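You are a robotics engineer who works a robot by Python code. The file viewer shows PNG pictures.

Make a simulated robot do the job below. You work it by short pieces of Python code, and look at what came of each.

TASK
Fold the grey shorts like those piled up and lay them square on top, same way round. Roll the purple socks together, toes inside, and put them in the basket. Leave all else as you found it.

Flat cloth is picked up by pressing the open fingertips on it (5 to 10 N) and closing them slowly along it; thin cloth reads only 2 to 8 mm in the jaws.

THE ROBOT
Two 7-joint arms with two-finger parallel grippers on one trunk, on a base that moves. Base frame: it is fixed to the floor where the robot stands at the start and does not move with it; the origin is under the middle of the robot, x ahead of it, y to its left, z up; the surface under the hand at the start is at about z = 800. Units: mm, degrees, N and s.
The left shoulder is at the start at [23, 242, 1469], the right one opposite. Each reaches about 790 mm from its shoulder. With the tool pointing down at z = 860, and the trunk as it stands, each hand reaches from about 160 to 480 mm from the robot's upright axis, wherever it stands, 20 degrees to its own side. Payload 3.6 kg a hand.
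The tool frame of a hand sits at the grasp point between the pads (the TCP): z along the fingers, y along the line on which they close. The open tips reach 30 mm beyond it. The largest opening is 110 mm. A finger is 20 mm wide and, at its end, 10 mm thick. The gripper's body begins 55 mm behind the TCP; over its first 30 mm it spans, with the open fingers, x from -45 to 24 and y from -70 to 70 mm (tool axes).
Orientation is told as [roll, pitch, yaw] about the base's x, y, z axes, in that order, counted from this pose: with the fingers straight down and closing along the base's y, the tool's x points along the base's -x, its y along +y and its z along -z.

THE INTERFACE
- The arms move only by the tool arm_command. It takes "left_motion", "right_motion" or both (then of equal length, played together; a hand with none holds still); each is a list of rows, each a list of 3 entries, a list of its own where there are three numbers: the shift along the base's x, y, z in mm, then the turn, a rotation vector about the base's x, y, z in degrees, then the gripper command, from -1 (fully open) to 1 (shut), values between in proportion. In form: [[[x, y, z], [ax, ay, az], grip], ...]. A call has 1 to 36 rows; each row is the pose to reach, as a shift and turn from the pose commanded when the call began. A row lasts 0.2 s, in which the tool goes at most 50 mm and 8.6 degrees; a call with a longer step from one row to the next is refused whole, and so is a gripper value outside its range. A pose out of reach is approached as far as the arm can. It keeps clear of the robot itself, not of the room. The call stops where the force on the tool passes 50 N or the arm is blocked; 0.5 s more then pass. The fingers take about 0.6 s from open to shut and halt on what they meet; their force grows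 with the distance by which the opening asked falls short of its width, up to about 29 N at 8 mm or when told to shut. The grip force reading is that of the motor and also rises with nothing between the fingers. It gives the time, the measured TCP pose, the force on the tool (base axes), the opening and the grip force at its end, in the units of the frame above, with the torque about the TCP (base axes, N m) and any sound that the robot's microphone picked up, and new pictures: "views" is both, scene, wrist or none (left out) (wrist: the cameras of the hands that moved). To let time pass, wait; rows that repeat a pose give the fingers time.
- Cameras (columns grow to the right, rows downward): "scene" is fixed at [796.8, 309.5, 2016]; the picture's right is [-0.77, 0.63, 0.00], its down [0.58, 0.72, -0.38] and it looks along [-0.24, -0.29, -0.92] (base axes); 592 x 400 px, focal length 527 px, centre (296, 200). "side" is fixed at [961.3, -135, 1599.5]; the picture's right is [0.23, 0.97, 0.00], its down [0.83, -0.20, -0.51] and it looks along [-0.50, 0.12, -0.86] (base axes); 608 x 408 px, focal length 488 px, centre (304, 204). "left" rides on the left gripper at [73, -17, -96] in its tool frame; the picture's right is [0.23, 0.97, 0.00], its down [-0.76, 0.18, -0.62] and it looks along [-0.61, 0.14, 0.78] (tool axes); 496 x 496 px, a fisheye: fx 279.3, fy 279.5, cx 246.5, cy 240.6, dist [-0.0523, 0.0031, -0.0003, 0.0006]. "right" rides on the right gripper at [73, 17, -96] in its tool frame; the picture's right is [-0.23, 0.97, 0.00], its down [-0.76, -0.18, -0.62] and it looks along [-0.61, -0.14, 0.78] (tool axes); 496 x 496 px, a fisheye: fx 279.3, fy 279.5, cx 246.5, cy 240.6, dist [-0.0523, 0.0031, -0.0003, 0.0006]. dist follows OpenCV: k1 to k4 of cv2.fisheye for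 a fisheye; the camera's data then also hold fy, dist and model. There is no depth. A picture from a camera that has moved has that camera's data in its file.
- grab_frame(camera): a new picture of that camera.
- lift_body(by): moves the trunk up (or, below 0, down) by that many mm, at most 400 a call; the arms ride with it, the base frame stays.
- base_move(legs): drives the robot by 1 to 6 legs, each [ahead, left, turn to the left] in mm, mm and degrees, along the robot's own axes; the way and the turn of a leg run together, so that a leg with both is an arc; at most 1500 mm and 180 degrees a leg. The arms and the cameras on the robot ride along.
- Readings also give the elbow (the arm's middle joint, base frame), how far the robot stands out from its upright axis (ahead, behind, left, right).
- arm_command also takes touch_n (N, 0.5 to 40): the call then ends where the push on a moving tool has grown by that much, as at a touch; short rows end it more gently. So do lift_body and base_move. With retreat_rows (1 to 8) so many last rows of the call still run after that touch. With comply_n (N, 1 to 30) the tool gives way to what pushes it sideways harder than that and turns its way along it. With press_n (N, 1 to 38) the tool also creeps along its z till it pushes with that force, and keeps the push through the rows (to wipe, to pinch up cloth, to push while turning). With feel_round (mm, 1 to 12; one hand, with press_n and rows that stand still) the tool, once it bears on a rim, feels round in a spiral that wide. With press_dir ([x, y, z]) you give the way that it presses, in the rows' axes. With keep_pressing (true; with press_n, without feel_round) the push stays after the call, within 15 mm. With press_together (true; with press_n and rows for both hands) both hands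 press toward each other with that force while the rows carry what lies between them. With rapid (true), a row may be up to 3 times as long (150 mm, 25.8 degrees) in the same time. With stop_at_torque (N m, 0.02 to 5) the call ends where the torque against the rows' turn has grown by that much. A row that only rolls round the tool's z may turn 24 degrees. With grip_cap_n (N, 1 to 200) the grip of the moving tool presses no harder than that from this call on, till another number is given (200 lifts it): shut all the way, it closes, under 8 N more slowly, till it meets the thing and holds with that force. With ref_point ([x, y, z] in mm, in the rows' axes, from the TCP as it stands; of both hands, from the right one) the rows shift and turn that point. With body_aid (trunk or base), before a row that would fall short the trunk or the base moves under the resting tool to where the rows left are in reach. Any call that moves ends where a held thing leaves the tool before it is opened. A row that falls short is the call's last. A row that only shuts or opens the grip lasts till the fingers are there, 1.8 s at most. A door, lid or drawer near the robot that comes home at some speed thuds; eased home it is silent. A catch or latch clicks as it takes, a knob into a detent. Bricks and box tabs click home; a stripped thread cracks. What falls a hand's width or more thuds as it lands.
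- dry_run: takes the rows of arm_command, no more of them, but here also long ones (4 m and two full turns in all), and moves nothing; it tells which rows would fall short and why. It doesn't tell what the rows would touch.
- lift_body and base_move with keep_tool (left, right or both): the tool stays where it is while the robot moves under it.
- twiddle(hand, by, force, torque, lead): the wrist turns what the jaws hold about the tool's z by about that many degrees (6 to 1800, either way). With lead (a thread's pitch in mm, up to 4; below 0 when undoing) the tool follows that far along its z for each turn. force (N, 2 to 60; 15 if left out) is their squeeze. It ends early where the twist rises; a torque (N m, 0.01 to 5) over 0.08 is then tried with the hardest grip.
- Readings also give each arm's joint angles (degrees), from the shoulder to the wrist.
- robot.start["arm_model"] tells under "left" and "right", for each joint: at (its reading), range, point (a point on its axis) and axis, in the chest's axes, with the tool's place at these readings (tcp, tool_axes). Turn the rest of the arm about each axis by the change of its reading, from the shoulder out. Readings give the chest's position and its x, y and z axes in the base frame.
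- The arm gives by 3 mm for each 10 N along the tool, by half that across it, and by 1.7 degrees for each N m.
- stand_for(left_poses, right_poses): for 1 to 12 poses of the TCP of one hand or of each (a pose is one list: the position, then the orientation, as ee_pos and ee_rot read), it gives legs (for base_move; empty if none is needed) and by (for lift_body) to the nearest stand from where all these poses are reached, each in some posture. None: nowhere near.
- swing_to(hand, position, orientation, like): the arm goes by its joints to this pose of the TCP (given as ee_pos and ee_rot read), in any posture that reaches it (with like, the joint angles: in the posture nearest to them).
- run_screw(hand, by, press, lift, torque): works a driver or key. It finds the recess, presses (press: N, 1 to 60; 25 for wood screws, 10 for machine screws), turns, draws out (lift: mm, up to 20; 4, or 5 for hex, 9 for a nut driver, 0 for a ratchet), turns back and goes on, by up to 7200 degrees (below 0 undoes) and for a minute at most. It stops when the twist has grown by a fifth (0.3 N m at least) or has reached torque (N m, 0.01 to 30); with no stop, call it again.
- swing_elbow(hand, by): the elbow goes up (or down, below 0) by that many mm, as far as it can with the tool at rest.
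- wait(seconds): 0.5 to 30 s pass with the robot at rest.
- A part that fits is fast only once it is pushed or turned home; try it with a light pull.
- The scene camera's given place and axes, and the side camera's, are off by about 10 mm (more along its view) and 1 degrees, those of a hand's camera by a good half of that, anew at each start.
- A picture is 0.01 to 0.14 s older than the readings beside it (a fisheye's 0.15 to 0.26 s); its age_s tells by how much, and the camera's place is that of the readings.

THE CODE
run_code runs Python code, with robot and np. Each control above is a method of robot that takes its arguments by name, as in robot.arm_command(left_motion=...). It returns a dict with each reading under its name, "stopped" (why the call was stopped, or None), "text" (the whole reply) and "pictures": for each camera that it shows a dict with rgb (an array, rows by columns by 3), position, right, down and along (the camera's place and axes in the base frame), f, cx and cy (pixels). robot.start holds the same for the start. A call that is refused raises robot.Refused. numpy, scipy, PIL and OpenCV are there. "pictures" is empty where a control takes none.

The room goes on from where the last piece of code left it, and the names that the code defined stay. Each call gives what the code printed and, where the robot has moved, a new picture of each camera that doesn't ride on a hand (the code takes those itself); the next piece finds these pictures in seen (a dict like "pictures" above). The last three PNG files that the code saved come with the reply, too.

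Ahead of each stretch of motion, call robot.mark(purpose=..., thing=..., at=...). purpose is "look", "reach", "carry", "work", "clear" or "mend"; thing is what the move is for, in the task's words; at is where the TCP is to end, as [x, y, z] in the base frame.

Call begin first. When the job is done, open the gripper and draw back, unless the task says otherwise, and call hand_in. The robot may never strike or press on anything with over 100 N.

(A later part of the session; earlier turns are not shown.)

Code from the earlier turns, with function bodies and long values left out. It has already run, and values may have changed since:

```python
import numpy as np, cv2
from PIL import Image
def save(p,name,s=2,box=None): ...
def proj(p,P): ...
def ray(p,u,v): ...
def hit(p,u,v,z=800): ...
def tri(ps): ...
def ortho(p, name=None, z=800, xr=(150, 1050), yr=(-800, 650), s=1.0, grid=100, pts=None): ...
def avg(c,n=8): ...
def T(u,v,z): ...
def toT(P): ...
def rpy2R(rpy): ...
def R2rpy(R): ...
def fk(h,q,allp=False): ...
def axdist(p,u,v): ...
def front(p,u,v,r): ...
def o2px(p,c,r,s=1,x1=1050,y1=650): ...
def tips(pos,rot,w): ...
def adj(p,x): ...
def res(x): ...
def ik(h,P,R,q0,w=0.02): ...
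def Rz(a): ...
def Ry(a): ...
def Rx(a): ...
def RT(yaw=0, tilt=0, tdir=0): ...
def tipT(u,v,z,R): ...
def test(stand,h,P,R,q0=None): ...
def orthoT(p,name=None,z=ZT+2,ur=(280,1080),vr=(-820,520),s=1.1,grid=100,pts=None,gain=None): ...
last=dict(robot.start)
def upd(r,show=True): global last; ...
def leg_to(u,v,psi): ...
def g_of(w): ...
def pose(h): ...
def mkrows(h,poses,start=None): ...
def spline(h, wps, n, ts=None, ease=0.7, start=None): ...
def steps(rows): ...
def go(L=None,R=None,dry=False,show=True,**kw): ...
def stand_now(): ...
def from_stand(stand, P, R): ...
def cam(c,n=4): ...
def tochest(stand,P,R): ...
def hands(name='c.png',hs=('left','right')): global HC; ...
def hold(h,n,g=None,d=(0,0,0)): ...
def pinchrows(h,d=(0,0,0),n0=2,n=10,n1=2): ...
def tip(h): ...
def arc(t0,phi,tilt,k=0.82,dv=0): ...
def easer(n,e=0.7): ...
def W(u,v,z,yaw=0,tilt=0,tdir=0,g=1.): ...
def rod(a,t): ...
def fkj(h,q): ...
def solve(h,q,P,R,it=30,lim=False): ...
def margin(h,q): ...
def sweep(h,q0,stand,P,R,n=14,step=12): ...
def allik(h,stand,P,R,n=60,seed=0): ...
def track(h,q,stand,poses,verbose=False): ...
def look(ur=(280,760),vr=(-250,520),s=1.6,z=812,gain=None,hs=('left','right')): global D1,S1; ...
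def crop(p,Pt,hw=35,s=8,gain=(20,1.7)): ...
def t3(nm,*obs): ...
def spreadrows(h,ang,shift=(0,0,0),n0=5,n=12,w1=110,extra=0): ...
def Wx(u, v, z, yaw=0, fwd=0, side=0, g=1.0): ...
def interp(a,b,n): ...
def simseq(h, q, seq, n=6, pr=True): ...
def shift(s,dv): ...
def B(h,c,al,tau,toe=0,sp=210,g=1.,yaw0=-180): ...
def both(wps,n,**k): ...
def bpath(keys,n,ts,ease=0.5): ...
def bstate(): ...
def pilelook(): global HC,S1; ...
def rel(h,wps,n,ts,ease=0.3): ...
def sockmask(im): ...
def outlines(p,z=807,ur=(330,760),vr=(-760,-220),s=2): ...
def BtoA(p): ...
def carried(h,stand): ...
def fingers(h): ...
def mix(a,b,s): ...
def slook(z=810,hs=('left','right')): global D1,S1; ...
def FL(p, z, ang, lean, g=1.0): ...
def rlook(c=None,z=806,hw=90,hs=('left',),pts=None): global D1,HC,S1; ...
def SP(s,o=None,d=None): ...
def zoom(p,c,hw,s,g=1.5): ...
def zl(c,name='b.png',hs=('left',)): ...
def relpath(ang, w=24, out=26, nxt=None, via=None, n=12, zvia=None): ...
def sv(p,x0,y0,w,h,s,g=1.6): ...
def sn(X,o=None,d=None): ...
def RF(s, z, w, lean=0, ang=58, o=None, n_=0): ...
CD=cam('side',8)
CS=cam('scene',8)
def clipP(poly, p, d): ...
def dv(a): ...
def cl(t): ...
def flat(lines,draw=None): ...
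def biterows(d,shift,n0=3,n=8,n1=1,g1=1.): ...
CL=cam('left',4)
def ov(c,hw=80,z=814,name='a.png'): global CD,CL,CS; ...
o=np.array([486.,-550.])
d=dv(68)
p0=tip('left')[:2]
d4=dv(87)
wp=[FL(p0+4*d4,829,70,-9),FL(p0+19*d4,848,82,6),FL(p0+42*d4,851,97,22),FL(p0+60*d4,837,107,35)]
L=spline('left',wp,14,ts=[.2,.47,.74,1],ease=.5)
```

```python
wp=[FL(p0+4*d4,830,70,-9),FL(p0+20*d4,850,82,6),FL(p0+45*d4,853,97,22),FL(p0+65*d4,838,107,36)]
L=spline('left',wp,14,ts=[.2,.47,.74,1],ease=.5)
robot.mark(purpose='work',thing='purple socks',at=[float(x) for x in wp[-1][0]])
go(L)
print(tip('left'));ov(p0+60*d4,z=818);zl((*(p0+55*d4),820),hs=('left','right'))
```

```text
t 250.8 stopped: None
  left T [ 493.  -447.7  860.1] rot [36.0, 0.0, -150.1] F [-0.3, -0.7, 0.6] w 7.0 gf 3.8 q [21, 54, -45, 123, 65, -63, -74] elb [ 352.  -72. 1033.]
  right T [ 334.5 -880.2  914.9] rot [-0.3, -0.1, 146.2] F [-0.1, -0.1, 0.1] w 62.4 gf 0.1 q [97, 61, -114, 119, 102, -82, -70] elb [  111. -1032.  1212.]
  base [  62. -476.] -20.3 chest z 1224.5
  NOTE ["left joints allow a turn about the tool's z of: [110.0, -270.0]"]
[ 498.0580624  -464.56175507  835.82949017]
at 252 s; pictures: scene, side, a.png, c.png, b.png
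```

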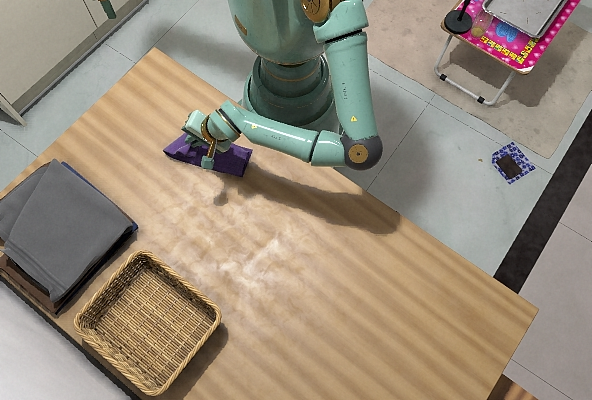

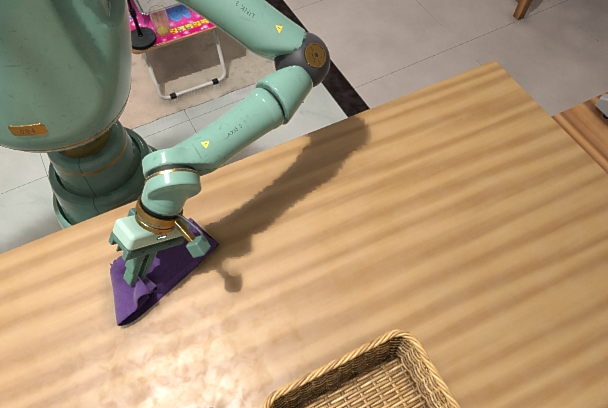

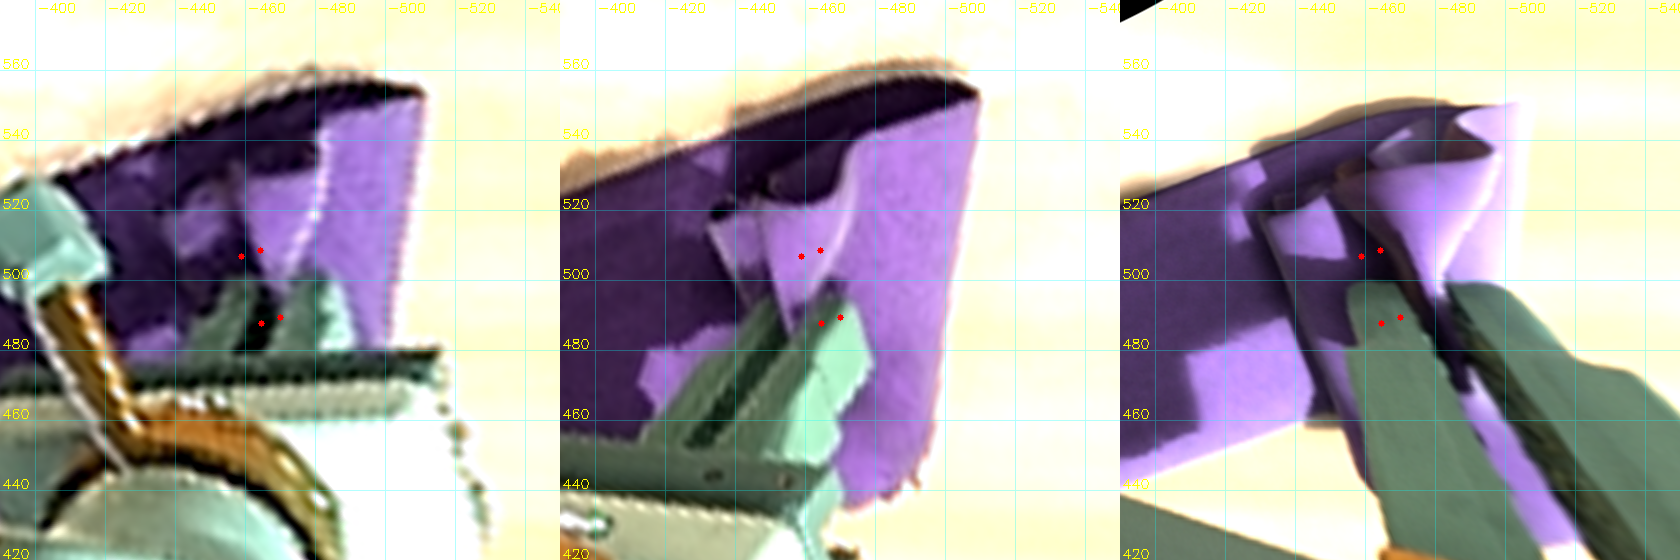

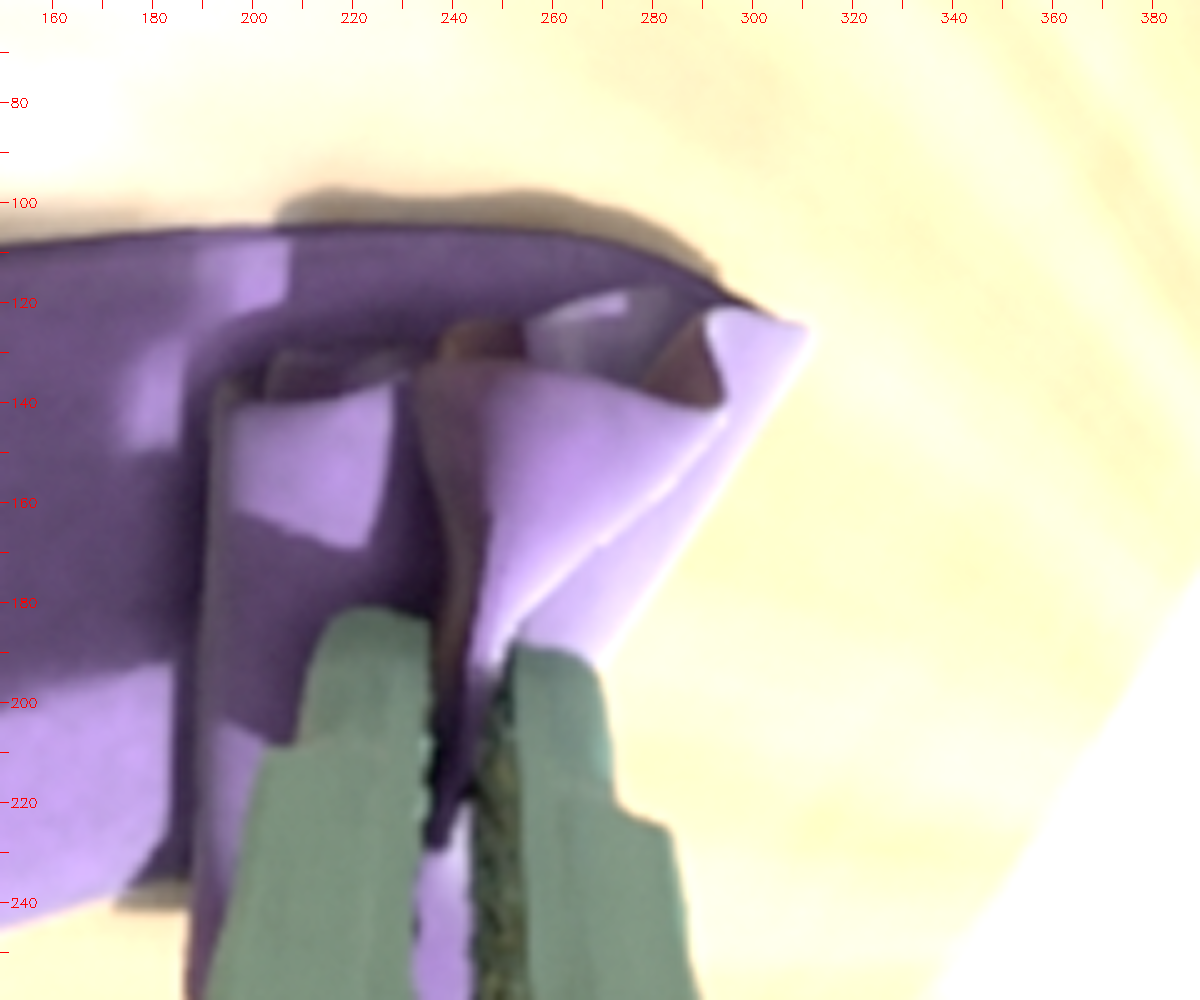

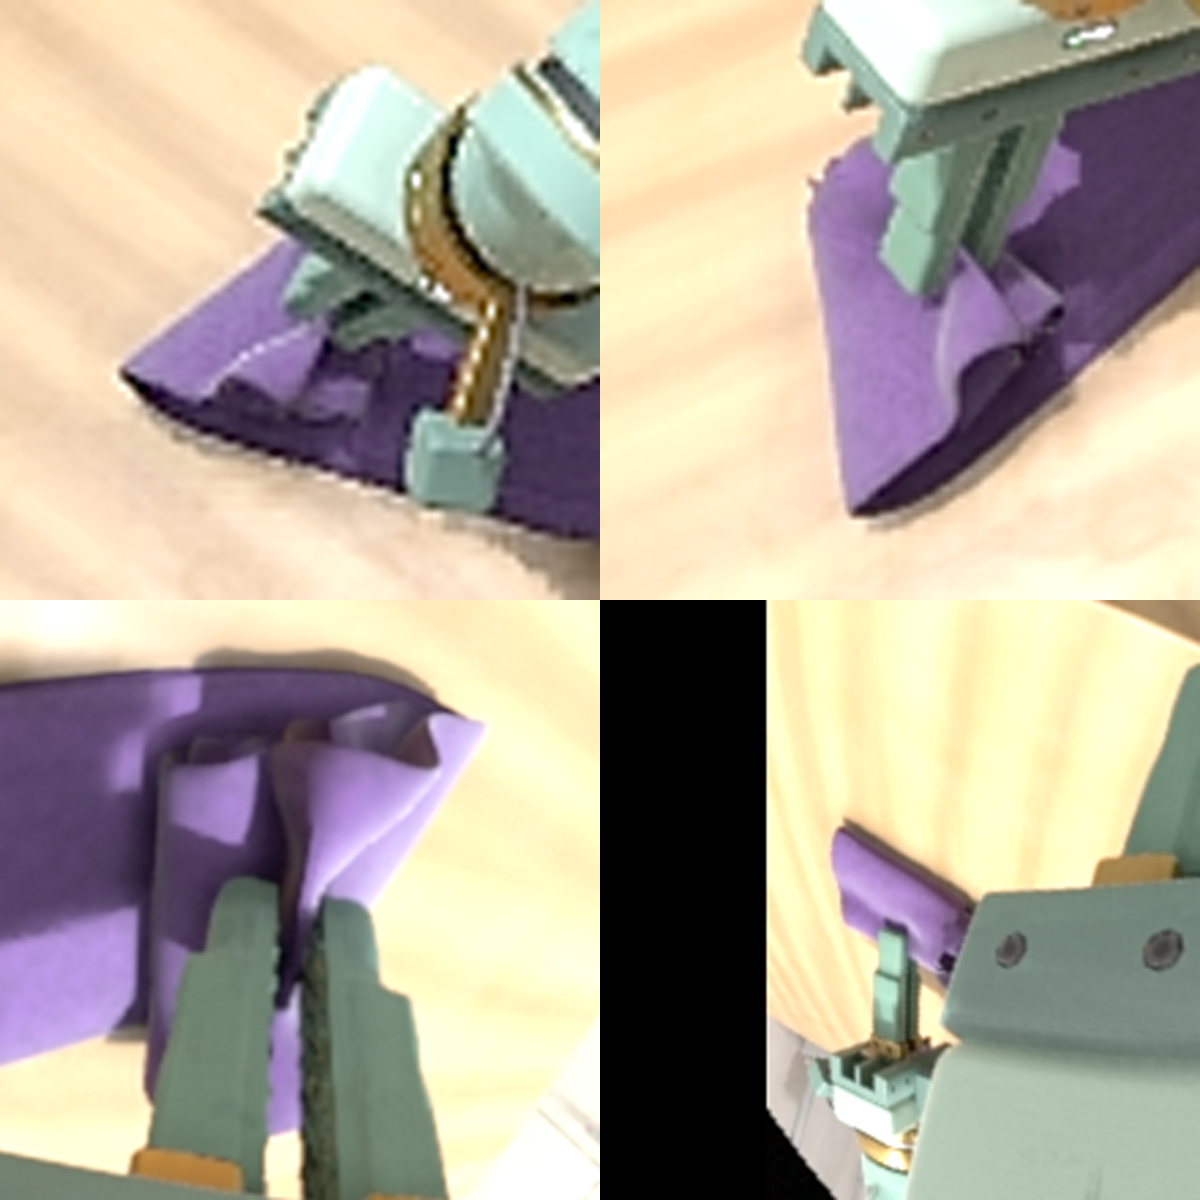

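```python
p1=tip('left')[:2];d7=dv(100)
wp=[FL(p1-4*d7,852,107,50),FL(p1-12*d7,860,106,72)]
L=spline('left',wp,9,ease=.5)
simseq('left',last['left_joint angles'],[(stand_now(),(*pose('left'),1.))]+[(stand_now(),w) for w in wp])
go(L,dry=True)
def lowest(ps):
    P,R=ps[:2];return min((P+R@np.array([x,y,z]))[2] for x in(-45,24) for y in(-70,70) for z in(-55,-85))
print([round(lowest(x)) for x in L])
```

```text
left (21, [12, 58, -40, 123, 61, -40, -87], [328, -49, 1042])
    left (22, [40, 66, -85, 113, 63, 16, -113], [379, -47, 1094])
{'left_motion': (np.float64(3.9), np.float64(5.0))} every row is in reach
[862, 861, 857, 851, 843, 836, 829, 824, 820]
at 252 s; pictures: scene, side
```

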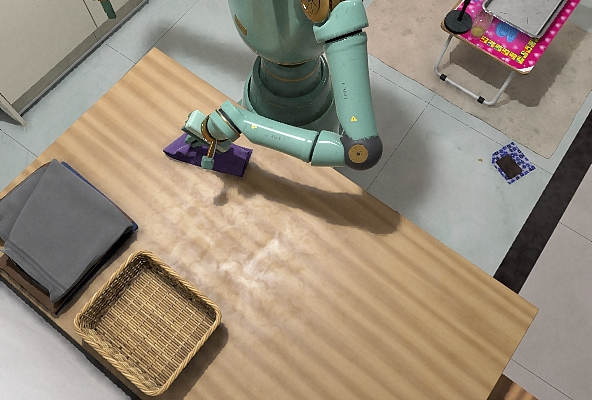

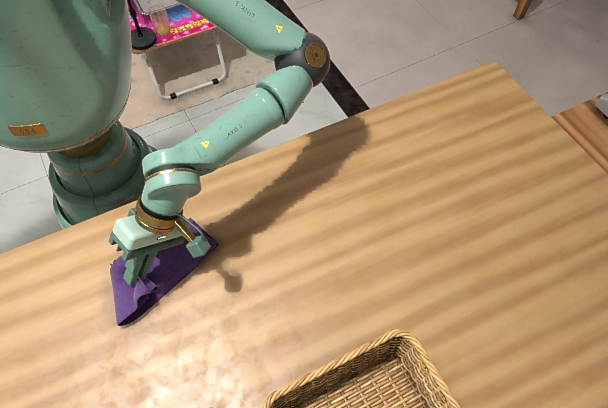

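```python
wp=[FL(p1-4*d7,852,106,47),FL(p1-12*d7,862,103,64)]
L=spline('left',wp,8,ease=.5)
robot.mark(purpose='work',thing='purple socks',at=[float(x) for x in wp[-1][0]])
go(L)
print(tip('left'));ov(p1,z=818);zl((*p1,825),hs=('left','right'))
```

```text
t 254.2 stopped: None
  left T [ 494.8 -449.6  875.4] rot [64.0, 0.1, -153.6] F [-0.2, -0.7, 0.3] w 6.7 gf 3.4 q [17, 62, -51, 117, 87, -13, -127] elb [ 339.  -40. 1064.]
  right T [ 334.5 -880.2  914.9] rot [-0.3, -0.1, 146.2] F [-0.1, -0.1, 0.1] w 62.4 gf 0.0 q [97, 61, -114, 119, 102, -82, -70] elb [  111. -1032.  1212.]
  base [  62. -476.] -20.3 chest z 1224.5
  NOTE ["left joints allow a turn about the tool's z of: [290.0, -300.0]"]
[ 500.98953118 -475.87574438  862.24888563]
at 256 s; pictures: scene, side, a.png, c.png, b.png
```

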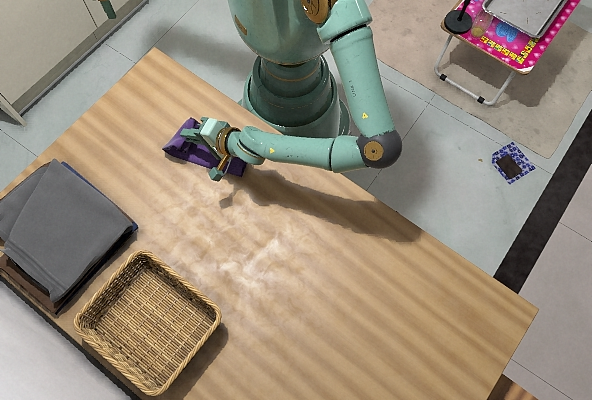

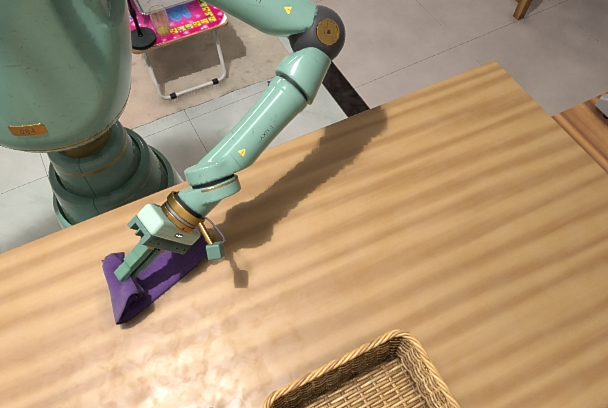

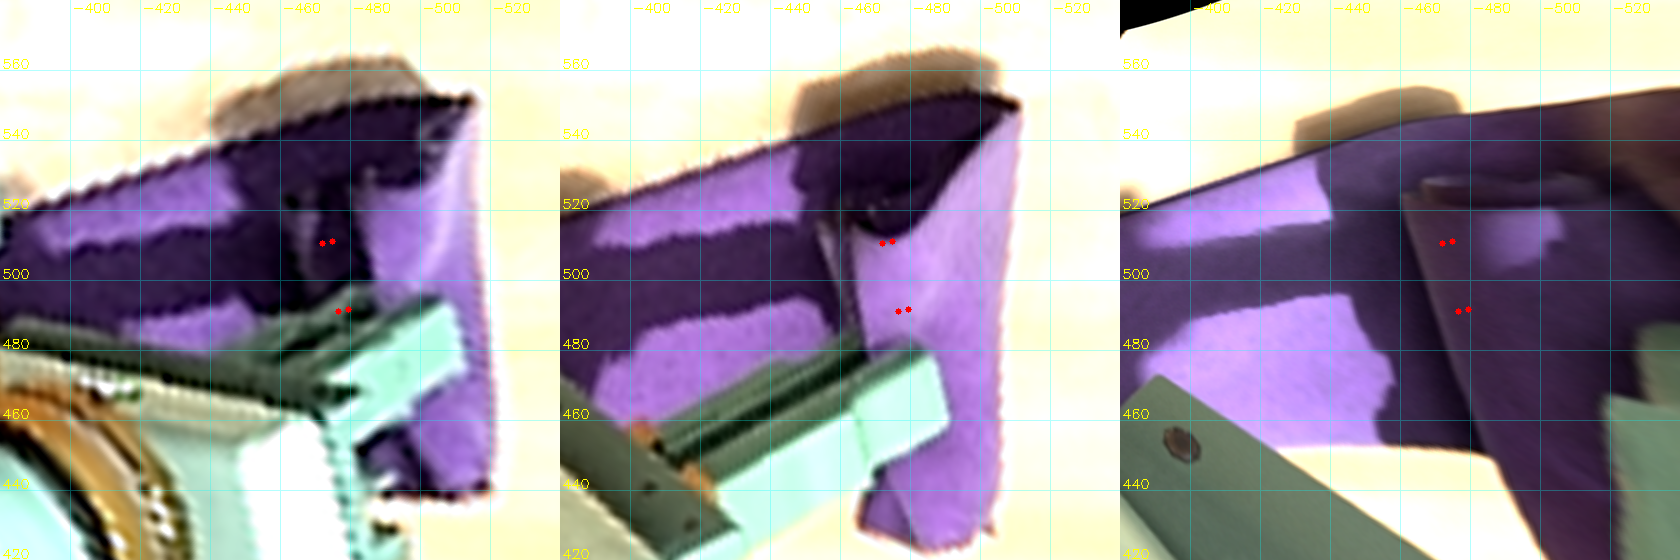

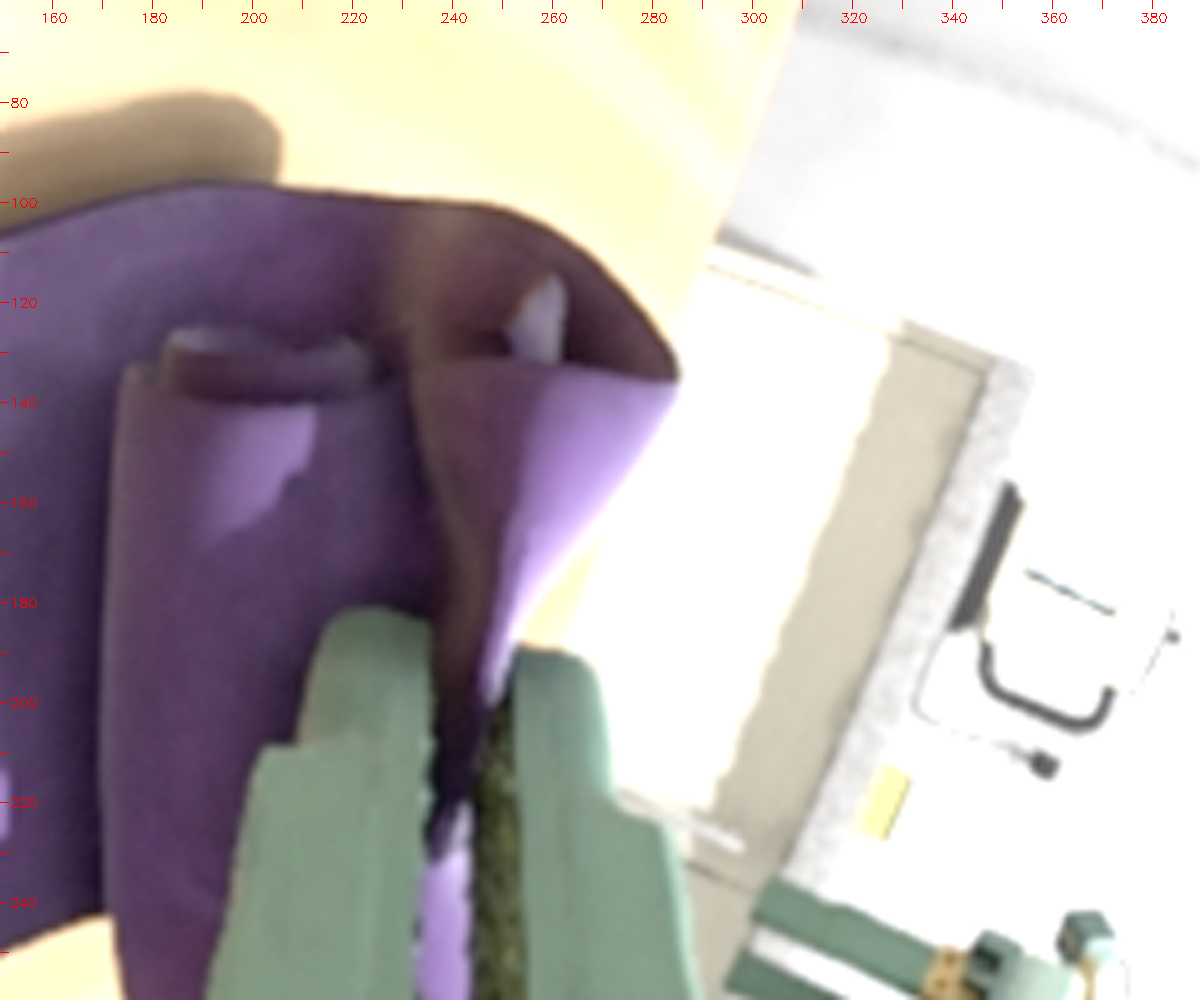

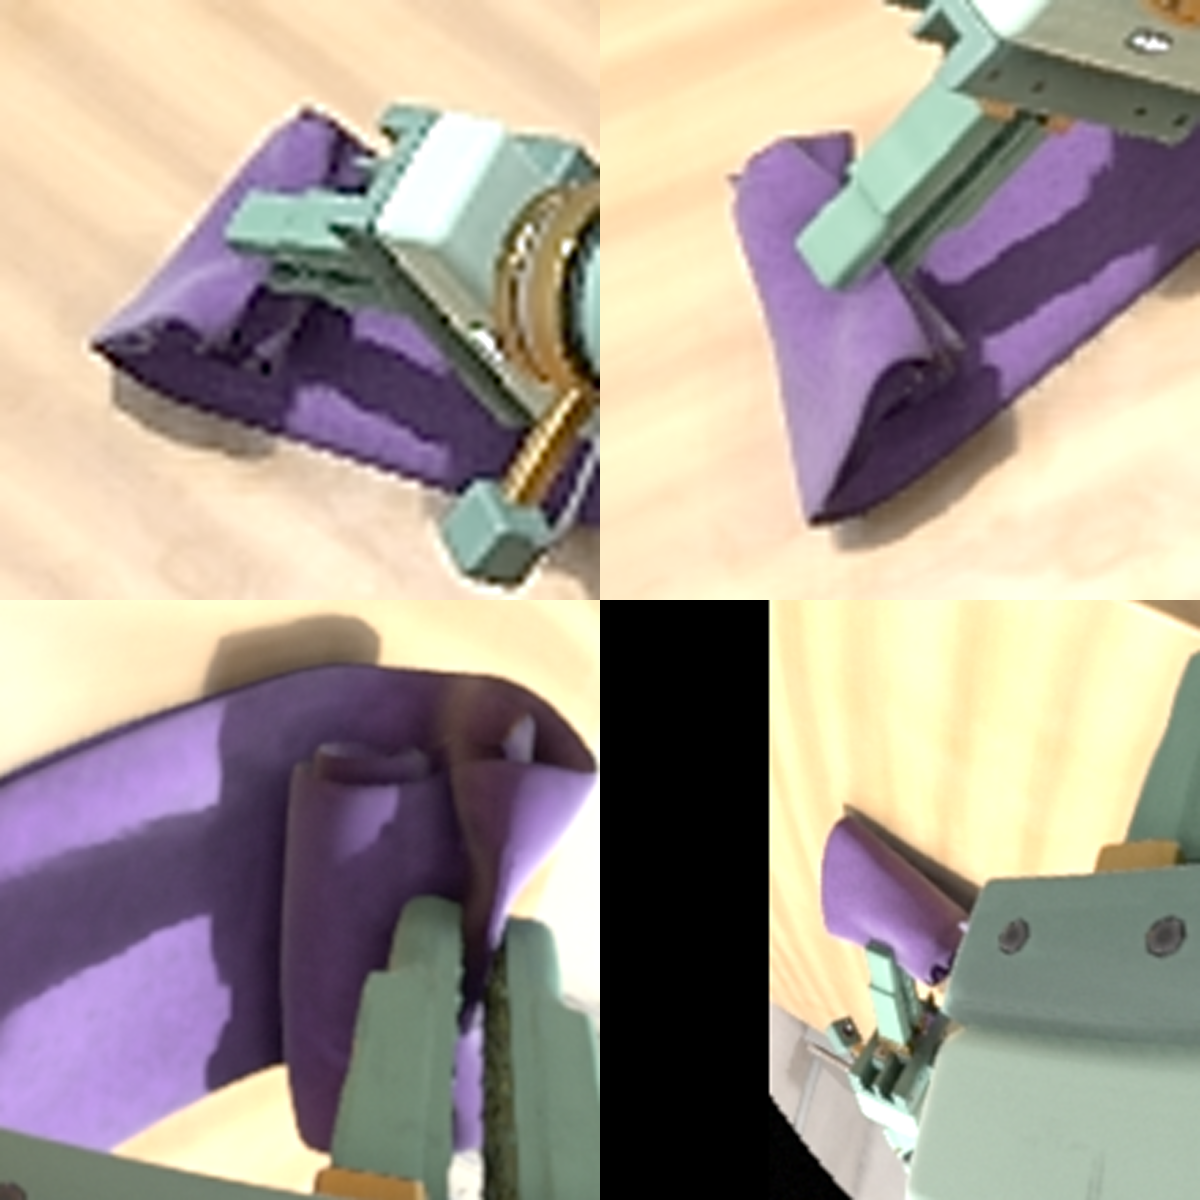

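```python
CL=cam('left',4);CD=cam('side',6);CS=cam('scene',6)
x,y=proj(CD,T(*p1,825));Image.fromarray(sv(CD,int(x)-45,int(y)-45,90,90,11,1.6)).save('a.png')
x,y=proj(CS,T(*p1,825));Image.fromarray(sv(CS,int(x)-35,int(y)-30,70,60,15,1.8)).save('b.png')
for z in(812,818,824,830):
    X=hit(CL,176,133,z);print(z,np.round(toT(X)),np.round(proj(CD,X),1),np.round(proj(CS,X),1),[np.round(toT(hit(CL,*a,z))) for a in[(170,190),(172,240)]])
```

```text
812 [ 523. -470.  812.] [137.1 299.9] [183.2 151.5] [array([ 487., -479.,  812.]), array([ 445., -496.,  812.])]
818 [ 525. -461.  818.] [141.3 297.2] [184.9 152.7] [array([ 491., -470.,  818.]), array([ 452., -486.,  818.])]
824 [ 526. -453.  824.] [145.4 294.5] [186.6 153.8] [array([ 495., -461.,  824.]), array([ 458., -476.,  824.])]
830 [ 527. -444.  830.] [149.6 291.8] [188.4 155. ] [array([ 498., -452.,  830.]), array([ 465., -465.,  830.])]
at 256 s; pictures: a.png, b.png
```

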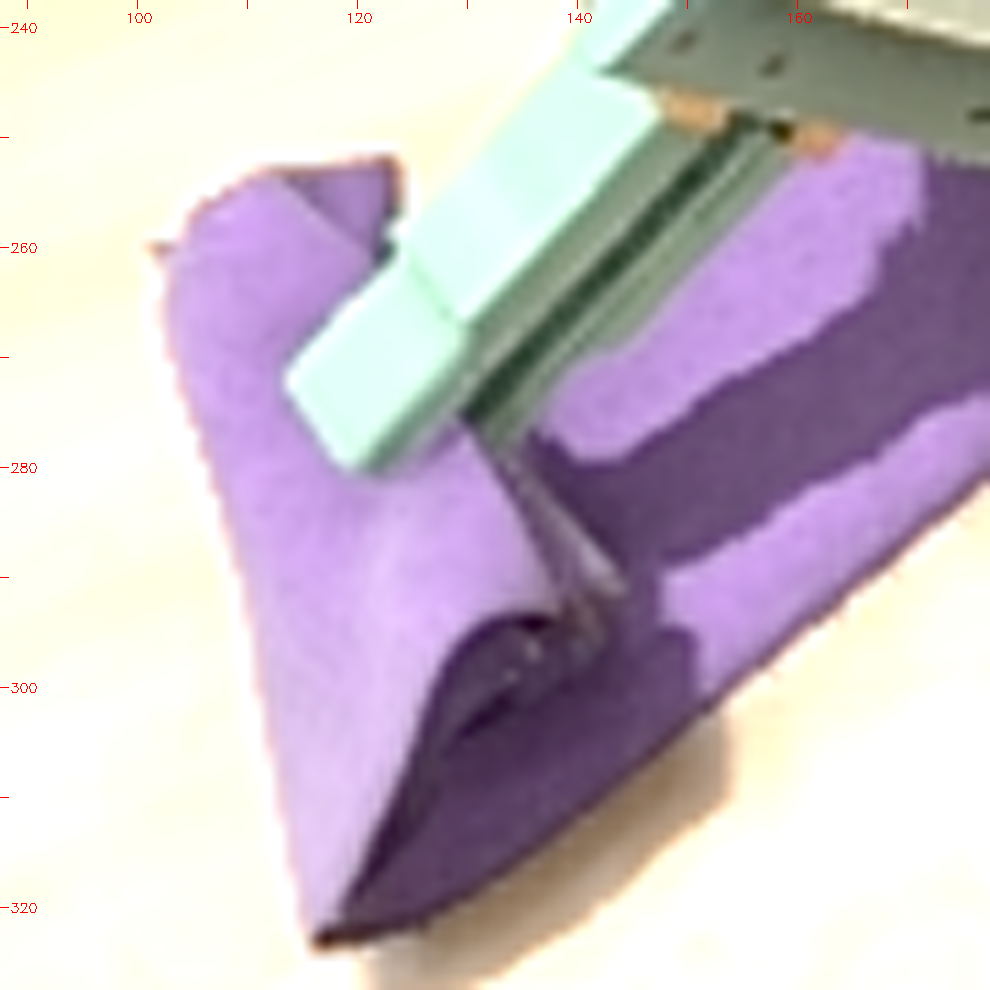

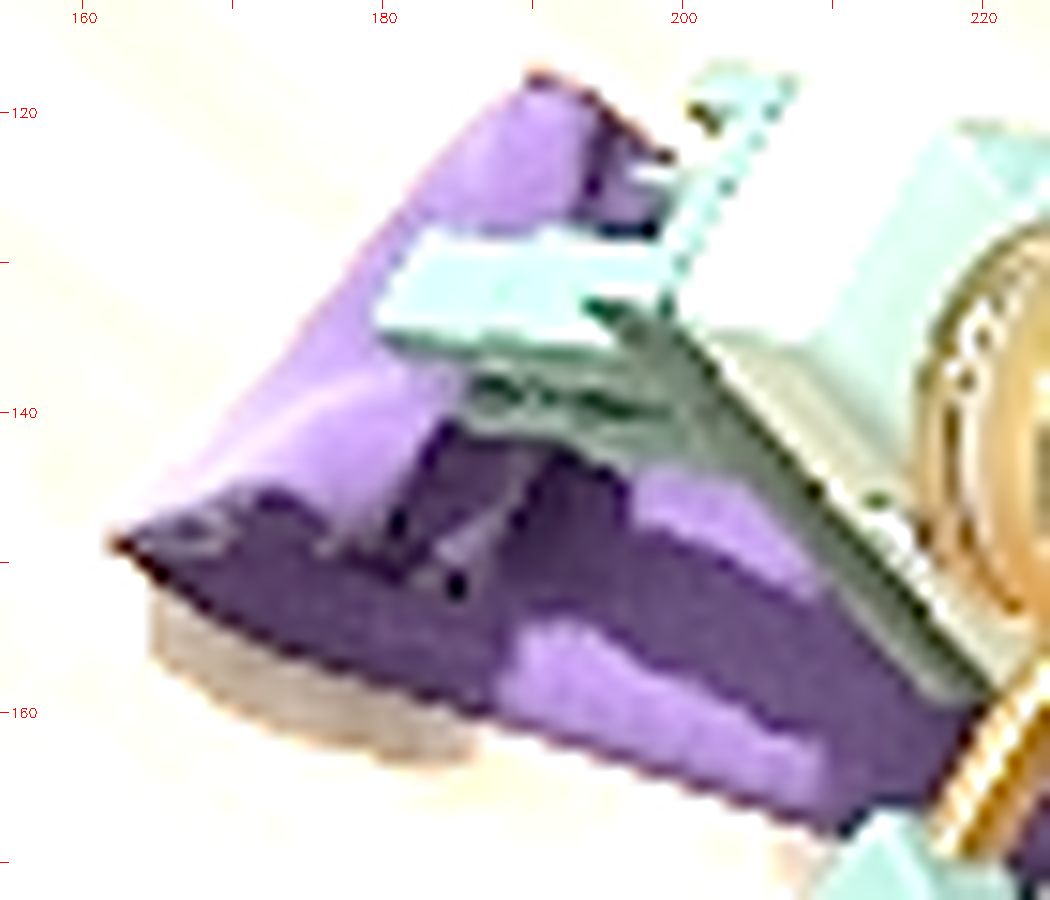

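```python
p2=tip('left')[:2];d7=dv(104)
L=[FL(p2+s*d7,z,104,l) for s,z,l in[(-3,859,64.5),(-7,853,65),(-10,848,65),(-11,844,65),(-8,843,65),(-3,843,65),(3,842,65),(9,840.5,64.5),(15,838,63.5),(19,836,62.5),(21,835,62)]]
print([round(lowest(x)) for x in L])
robot.mark(purpose='work',thing='purple socks',at=[float(x) for x in L[-1][0]])
go(L)
print(tip('left'));ov(p1,z=818);zl((*p1,825),hs=('left','right'))
```

```text
[832, 825, 820, 816, 815, 815, 814, 814, 813, 813, 813]
t 258.8 stopped: None
  left T [ 489.1 -430.2  849.1] rot [62.1, 0.0, -153.1] F [-0.1, -1.0, 0.2] w 6.7 gf 3.8 q [14, 63, -51, 114, 98, -11, -141] elb [ 332.  -35. 1065.]
  right T [ 334.6 -880.2  914.8] rot [-0.3, -0.1, 146.2] F [0.0, -0.1, 0.1] w 62.4 gf 0.0 q [97, 61, -114, 119, 102, -82, -70] elb [  111. -1032.  1212.]
  base [  62. -476.] -20.3 chest z 1224.5
  NOTE ["left joints allow a turn about the tool's z of: [30.0, -360.0]"]
[ 495.45776994 -455.90483382  835.06210557]
at 259 s; pictures: scene, side, a.png, c.png, b.png
```

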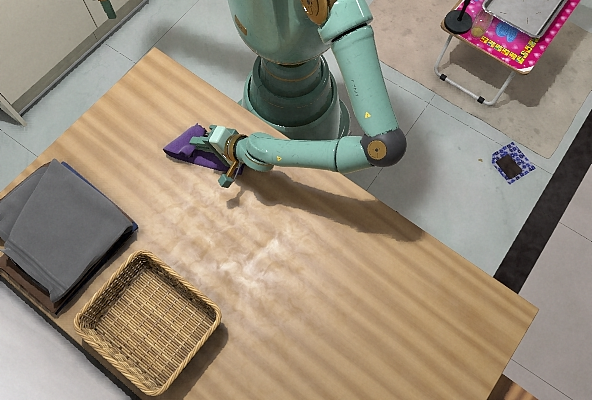

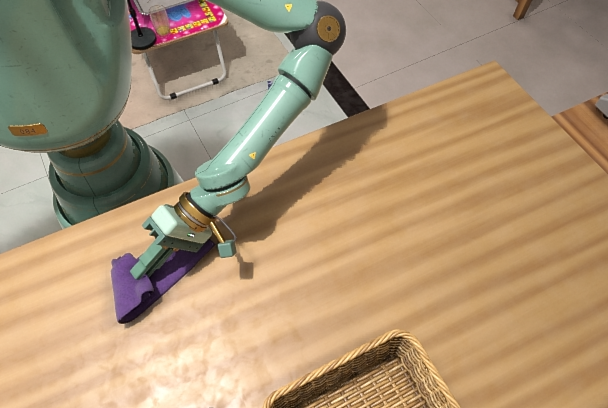

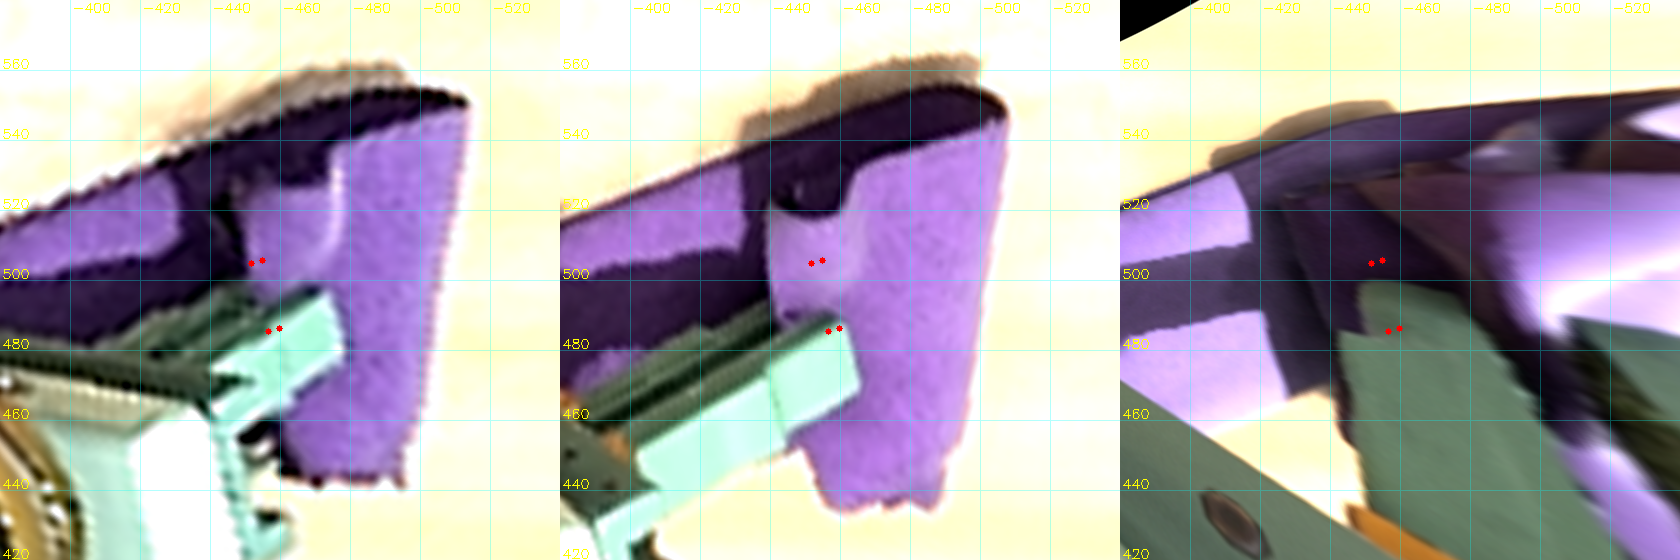

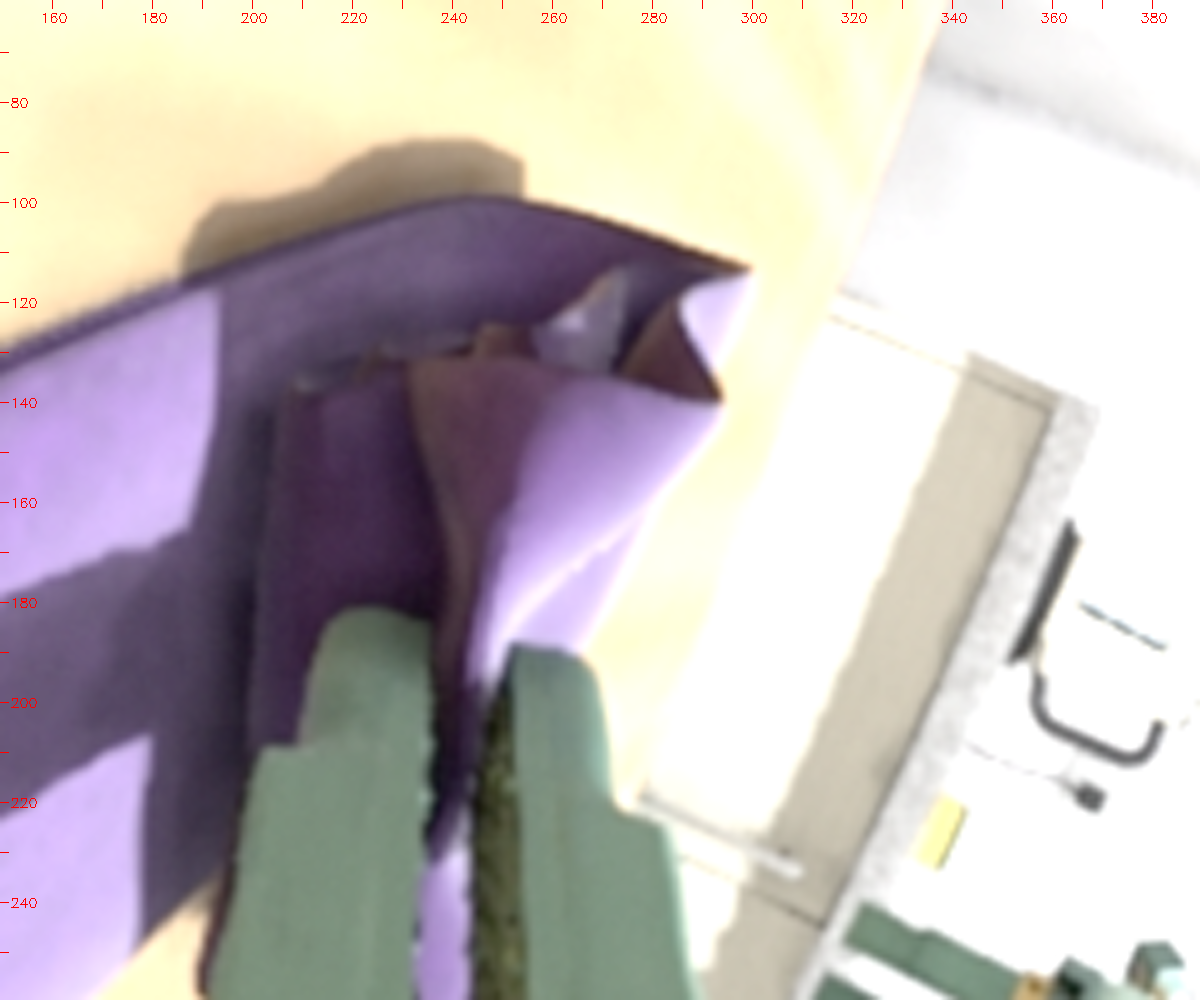

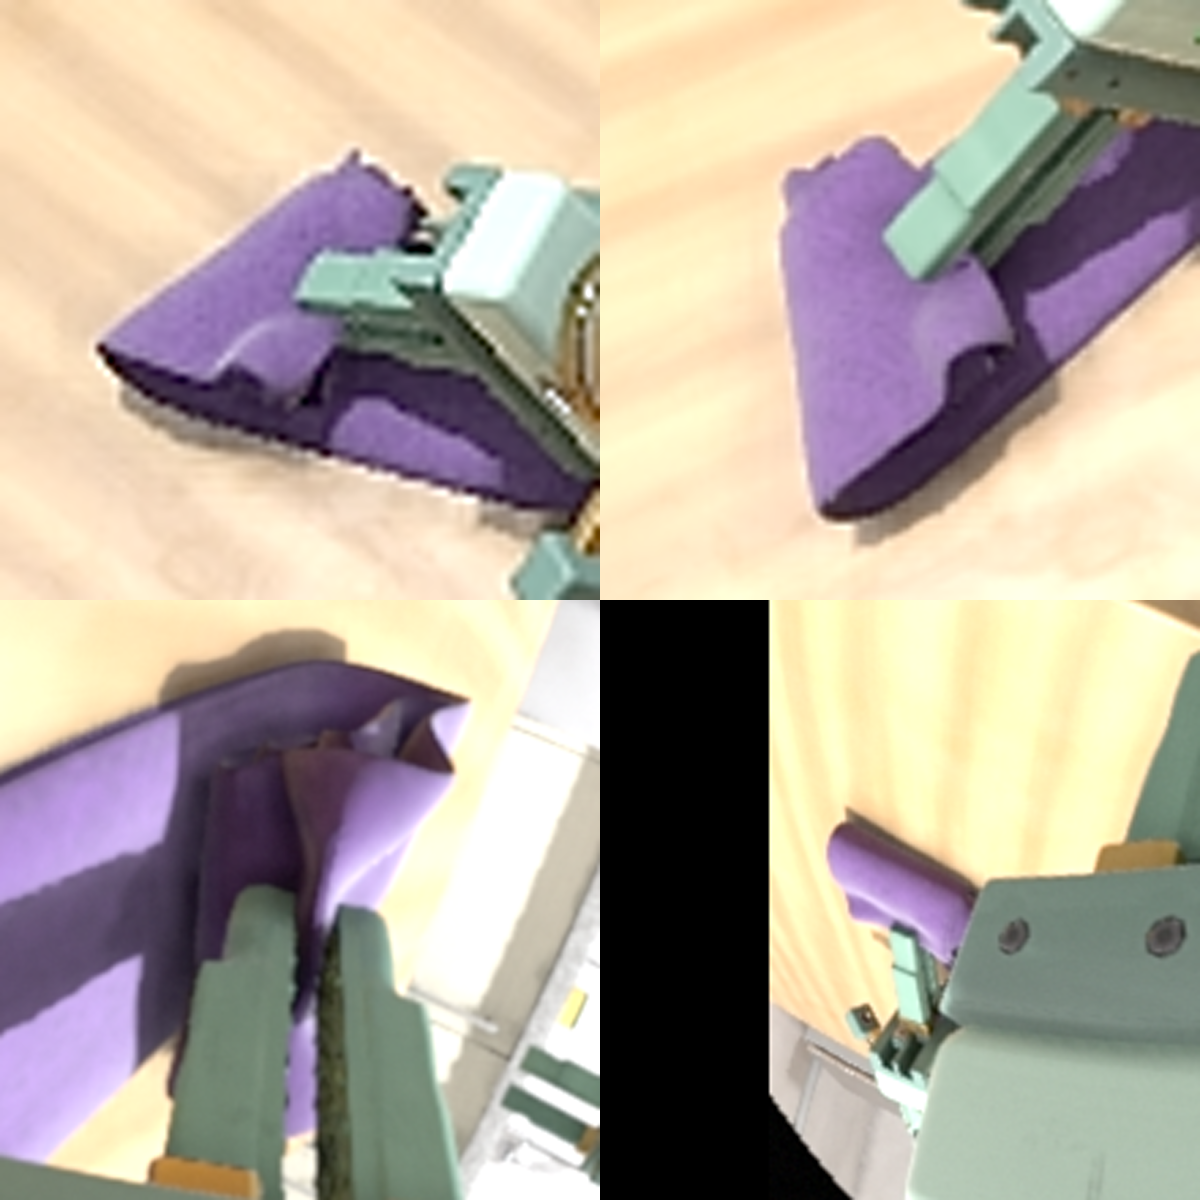

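```python
CL=cam('left',16);CD=cam('side',16);CS=cam('scene',16)
Image.fromarray(sv(CL,180,90,130,90,9,3.2)).save('c.png')
x,y=proj(CD,T(525,-465,820));Image.fromarray(sv(CD,int(x)-30,int(y)-30,60,60,16,3.0)).save('a.png')
x,y=proj(CS,T(525,-465,820));Image.fromarray(sv(CS,int(x)-25,int(y)-20,50,40,20,3.5)).save('b.png')
for z in(808,814,820):
    X=hit(CL,205,140,z);print(z,np.round(toT(X)),np.round(proj(CD,X),1),np.round(proj(CS,X),1),[np.round(toT(hit(CL,*a,z))) for a in[(200,190),(191,250)]])
```

```text
808 [ 520. -442.  808.] [153.  292.1] [192.6 157.3] [array([ 491., -453.,  808.]), array([ 447., -463.,  808.])]
814 [ 521. -432.  814.] [158.1 289. ] [194.8 158.9] [array([ 495., -442.,  814.]), array([ 455., -452.,  814.])]
820 [ 523. -422.  820.] [163.2 286. ] [197.  160.5] [array([ 499., -431.,  820.]), array([ 463., -440.,  820.])]
at 259 s; pictures: c.png, a.png, b.png
```

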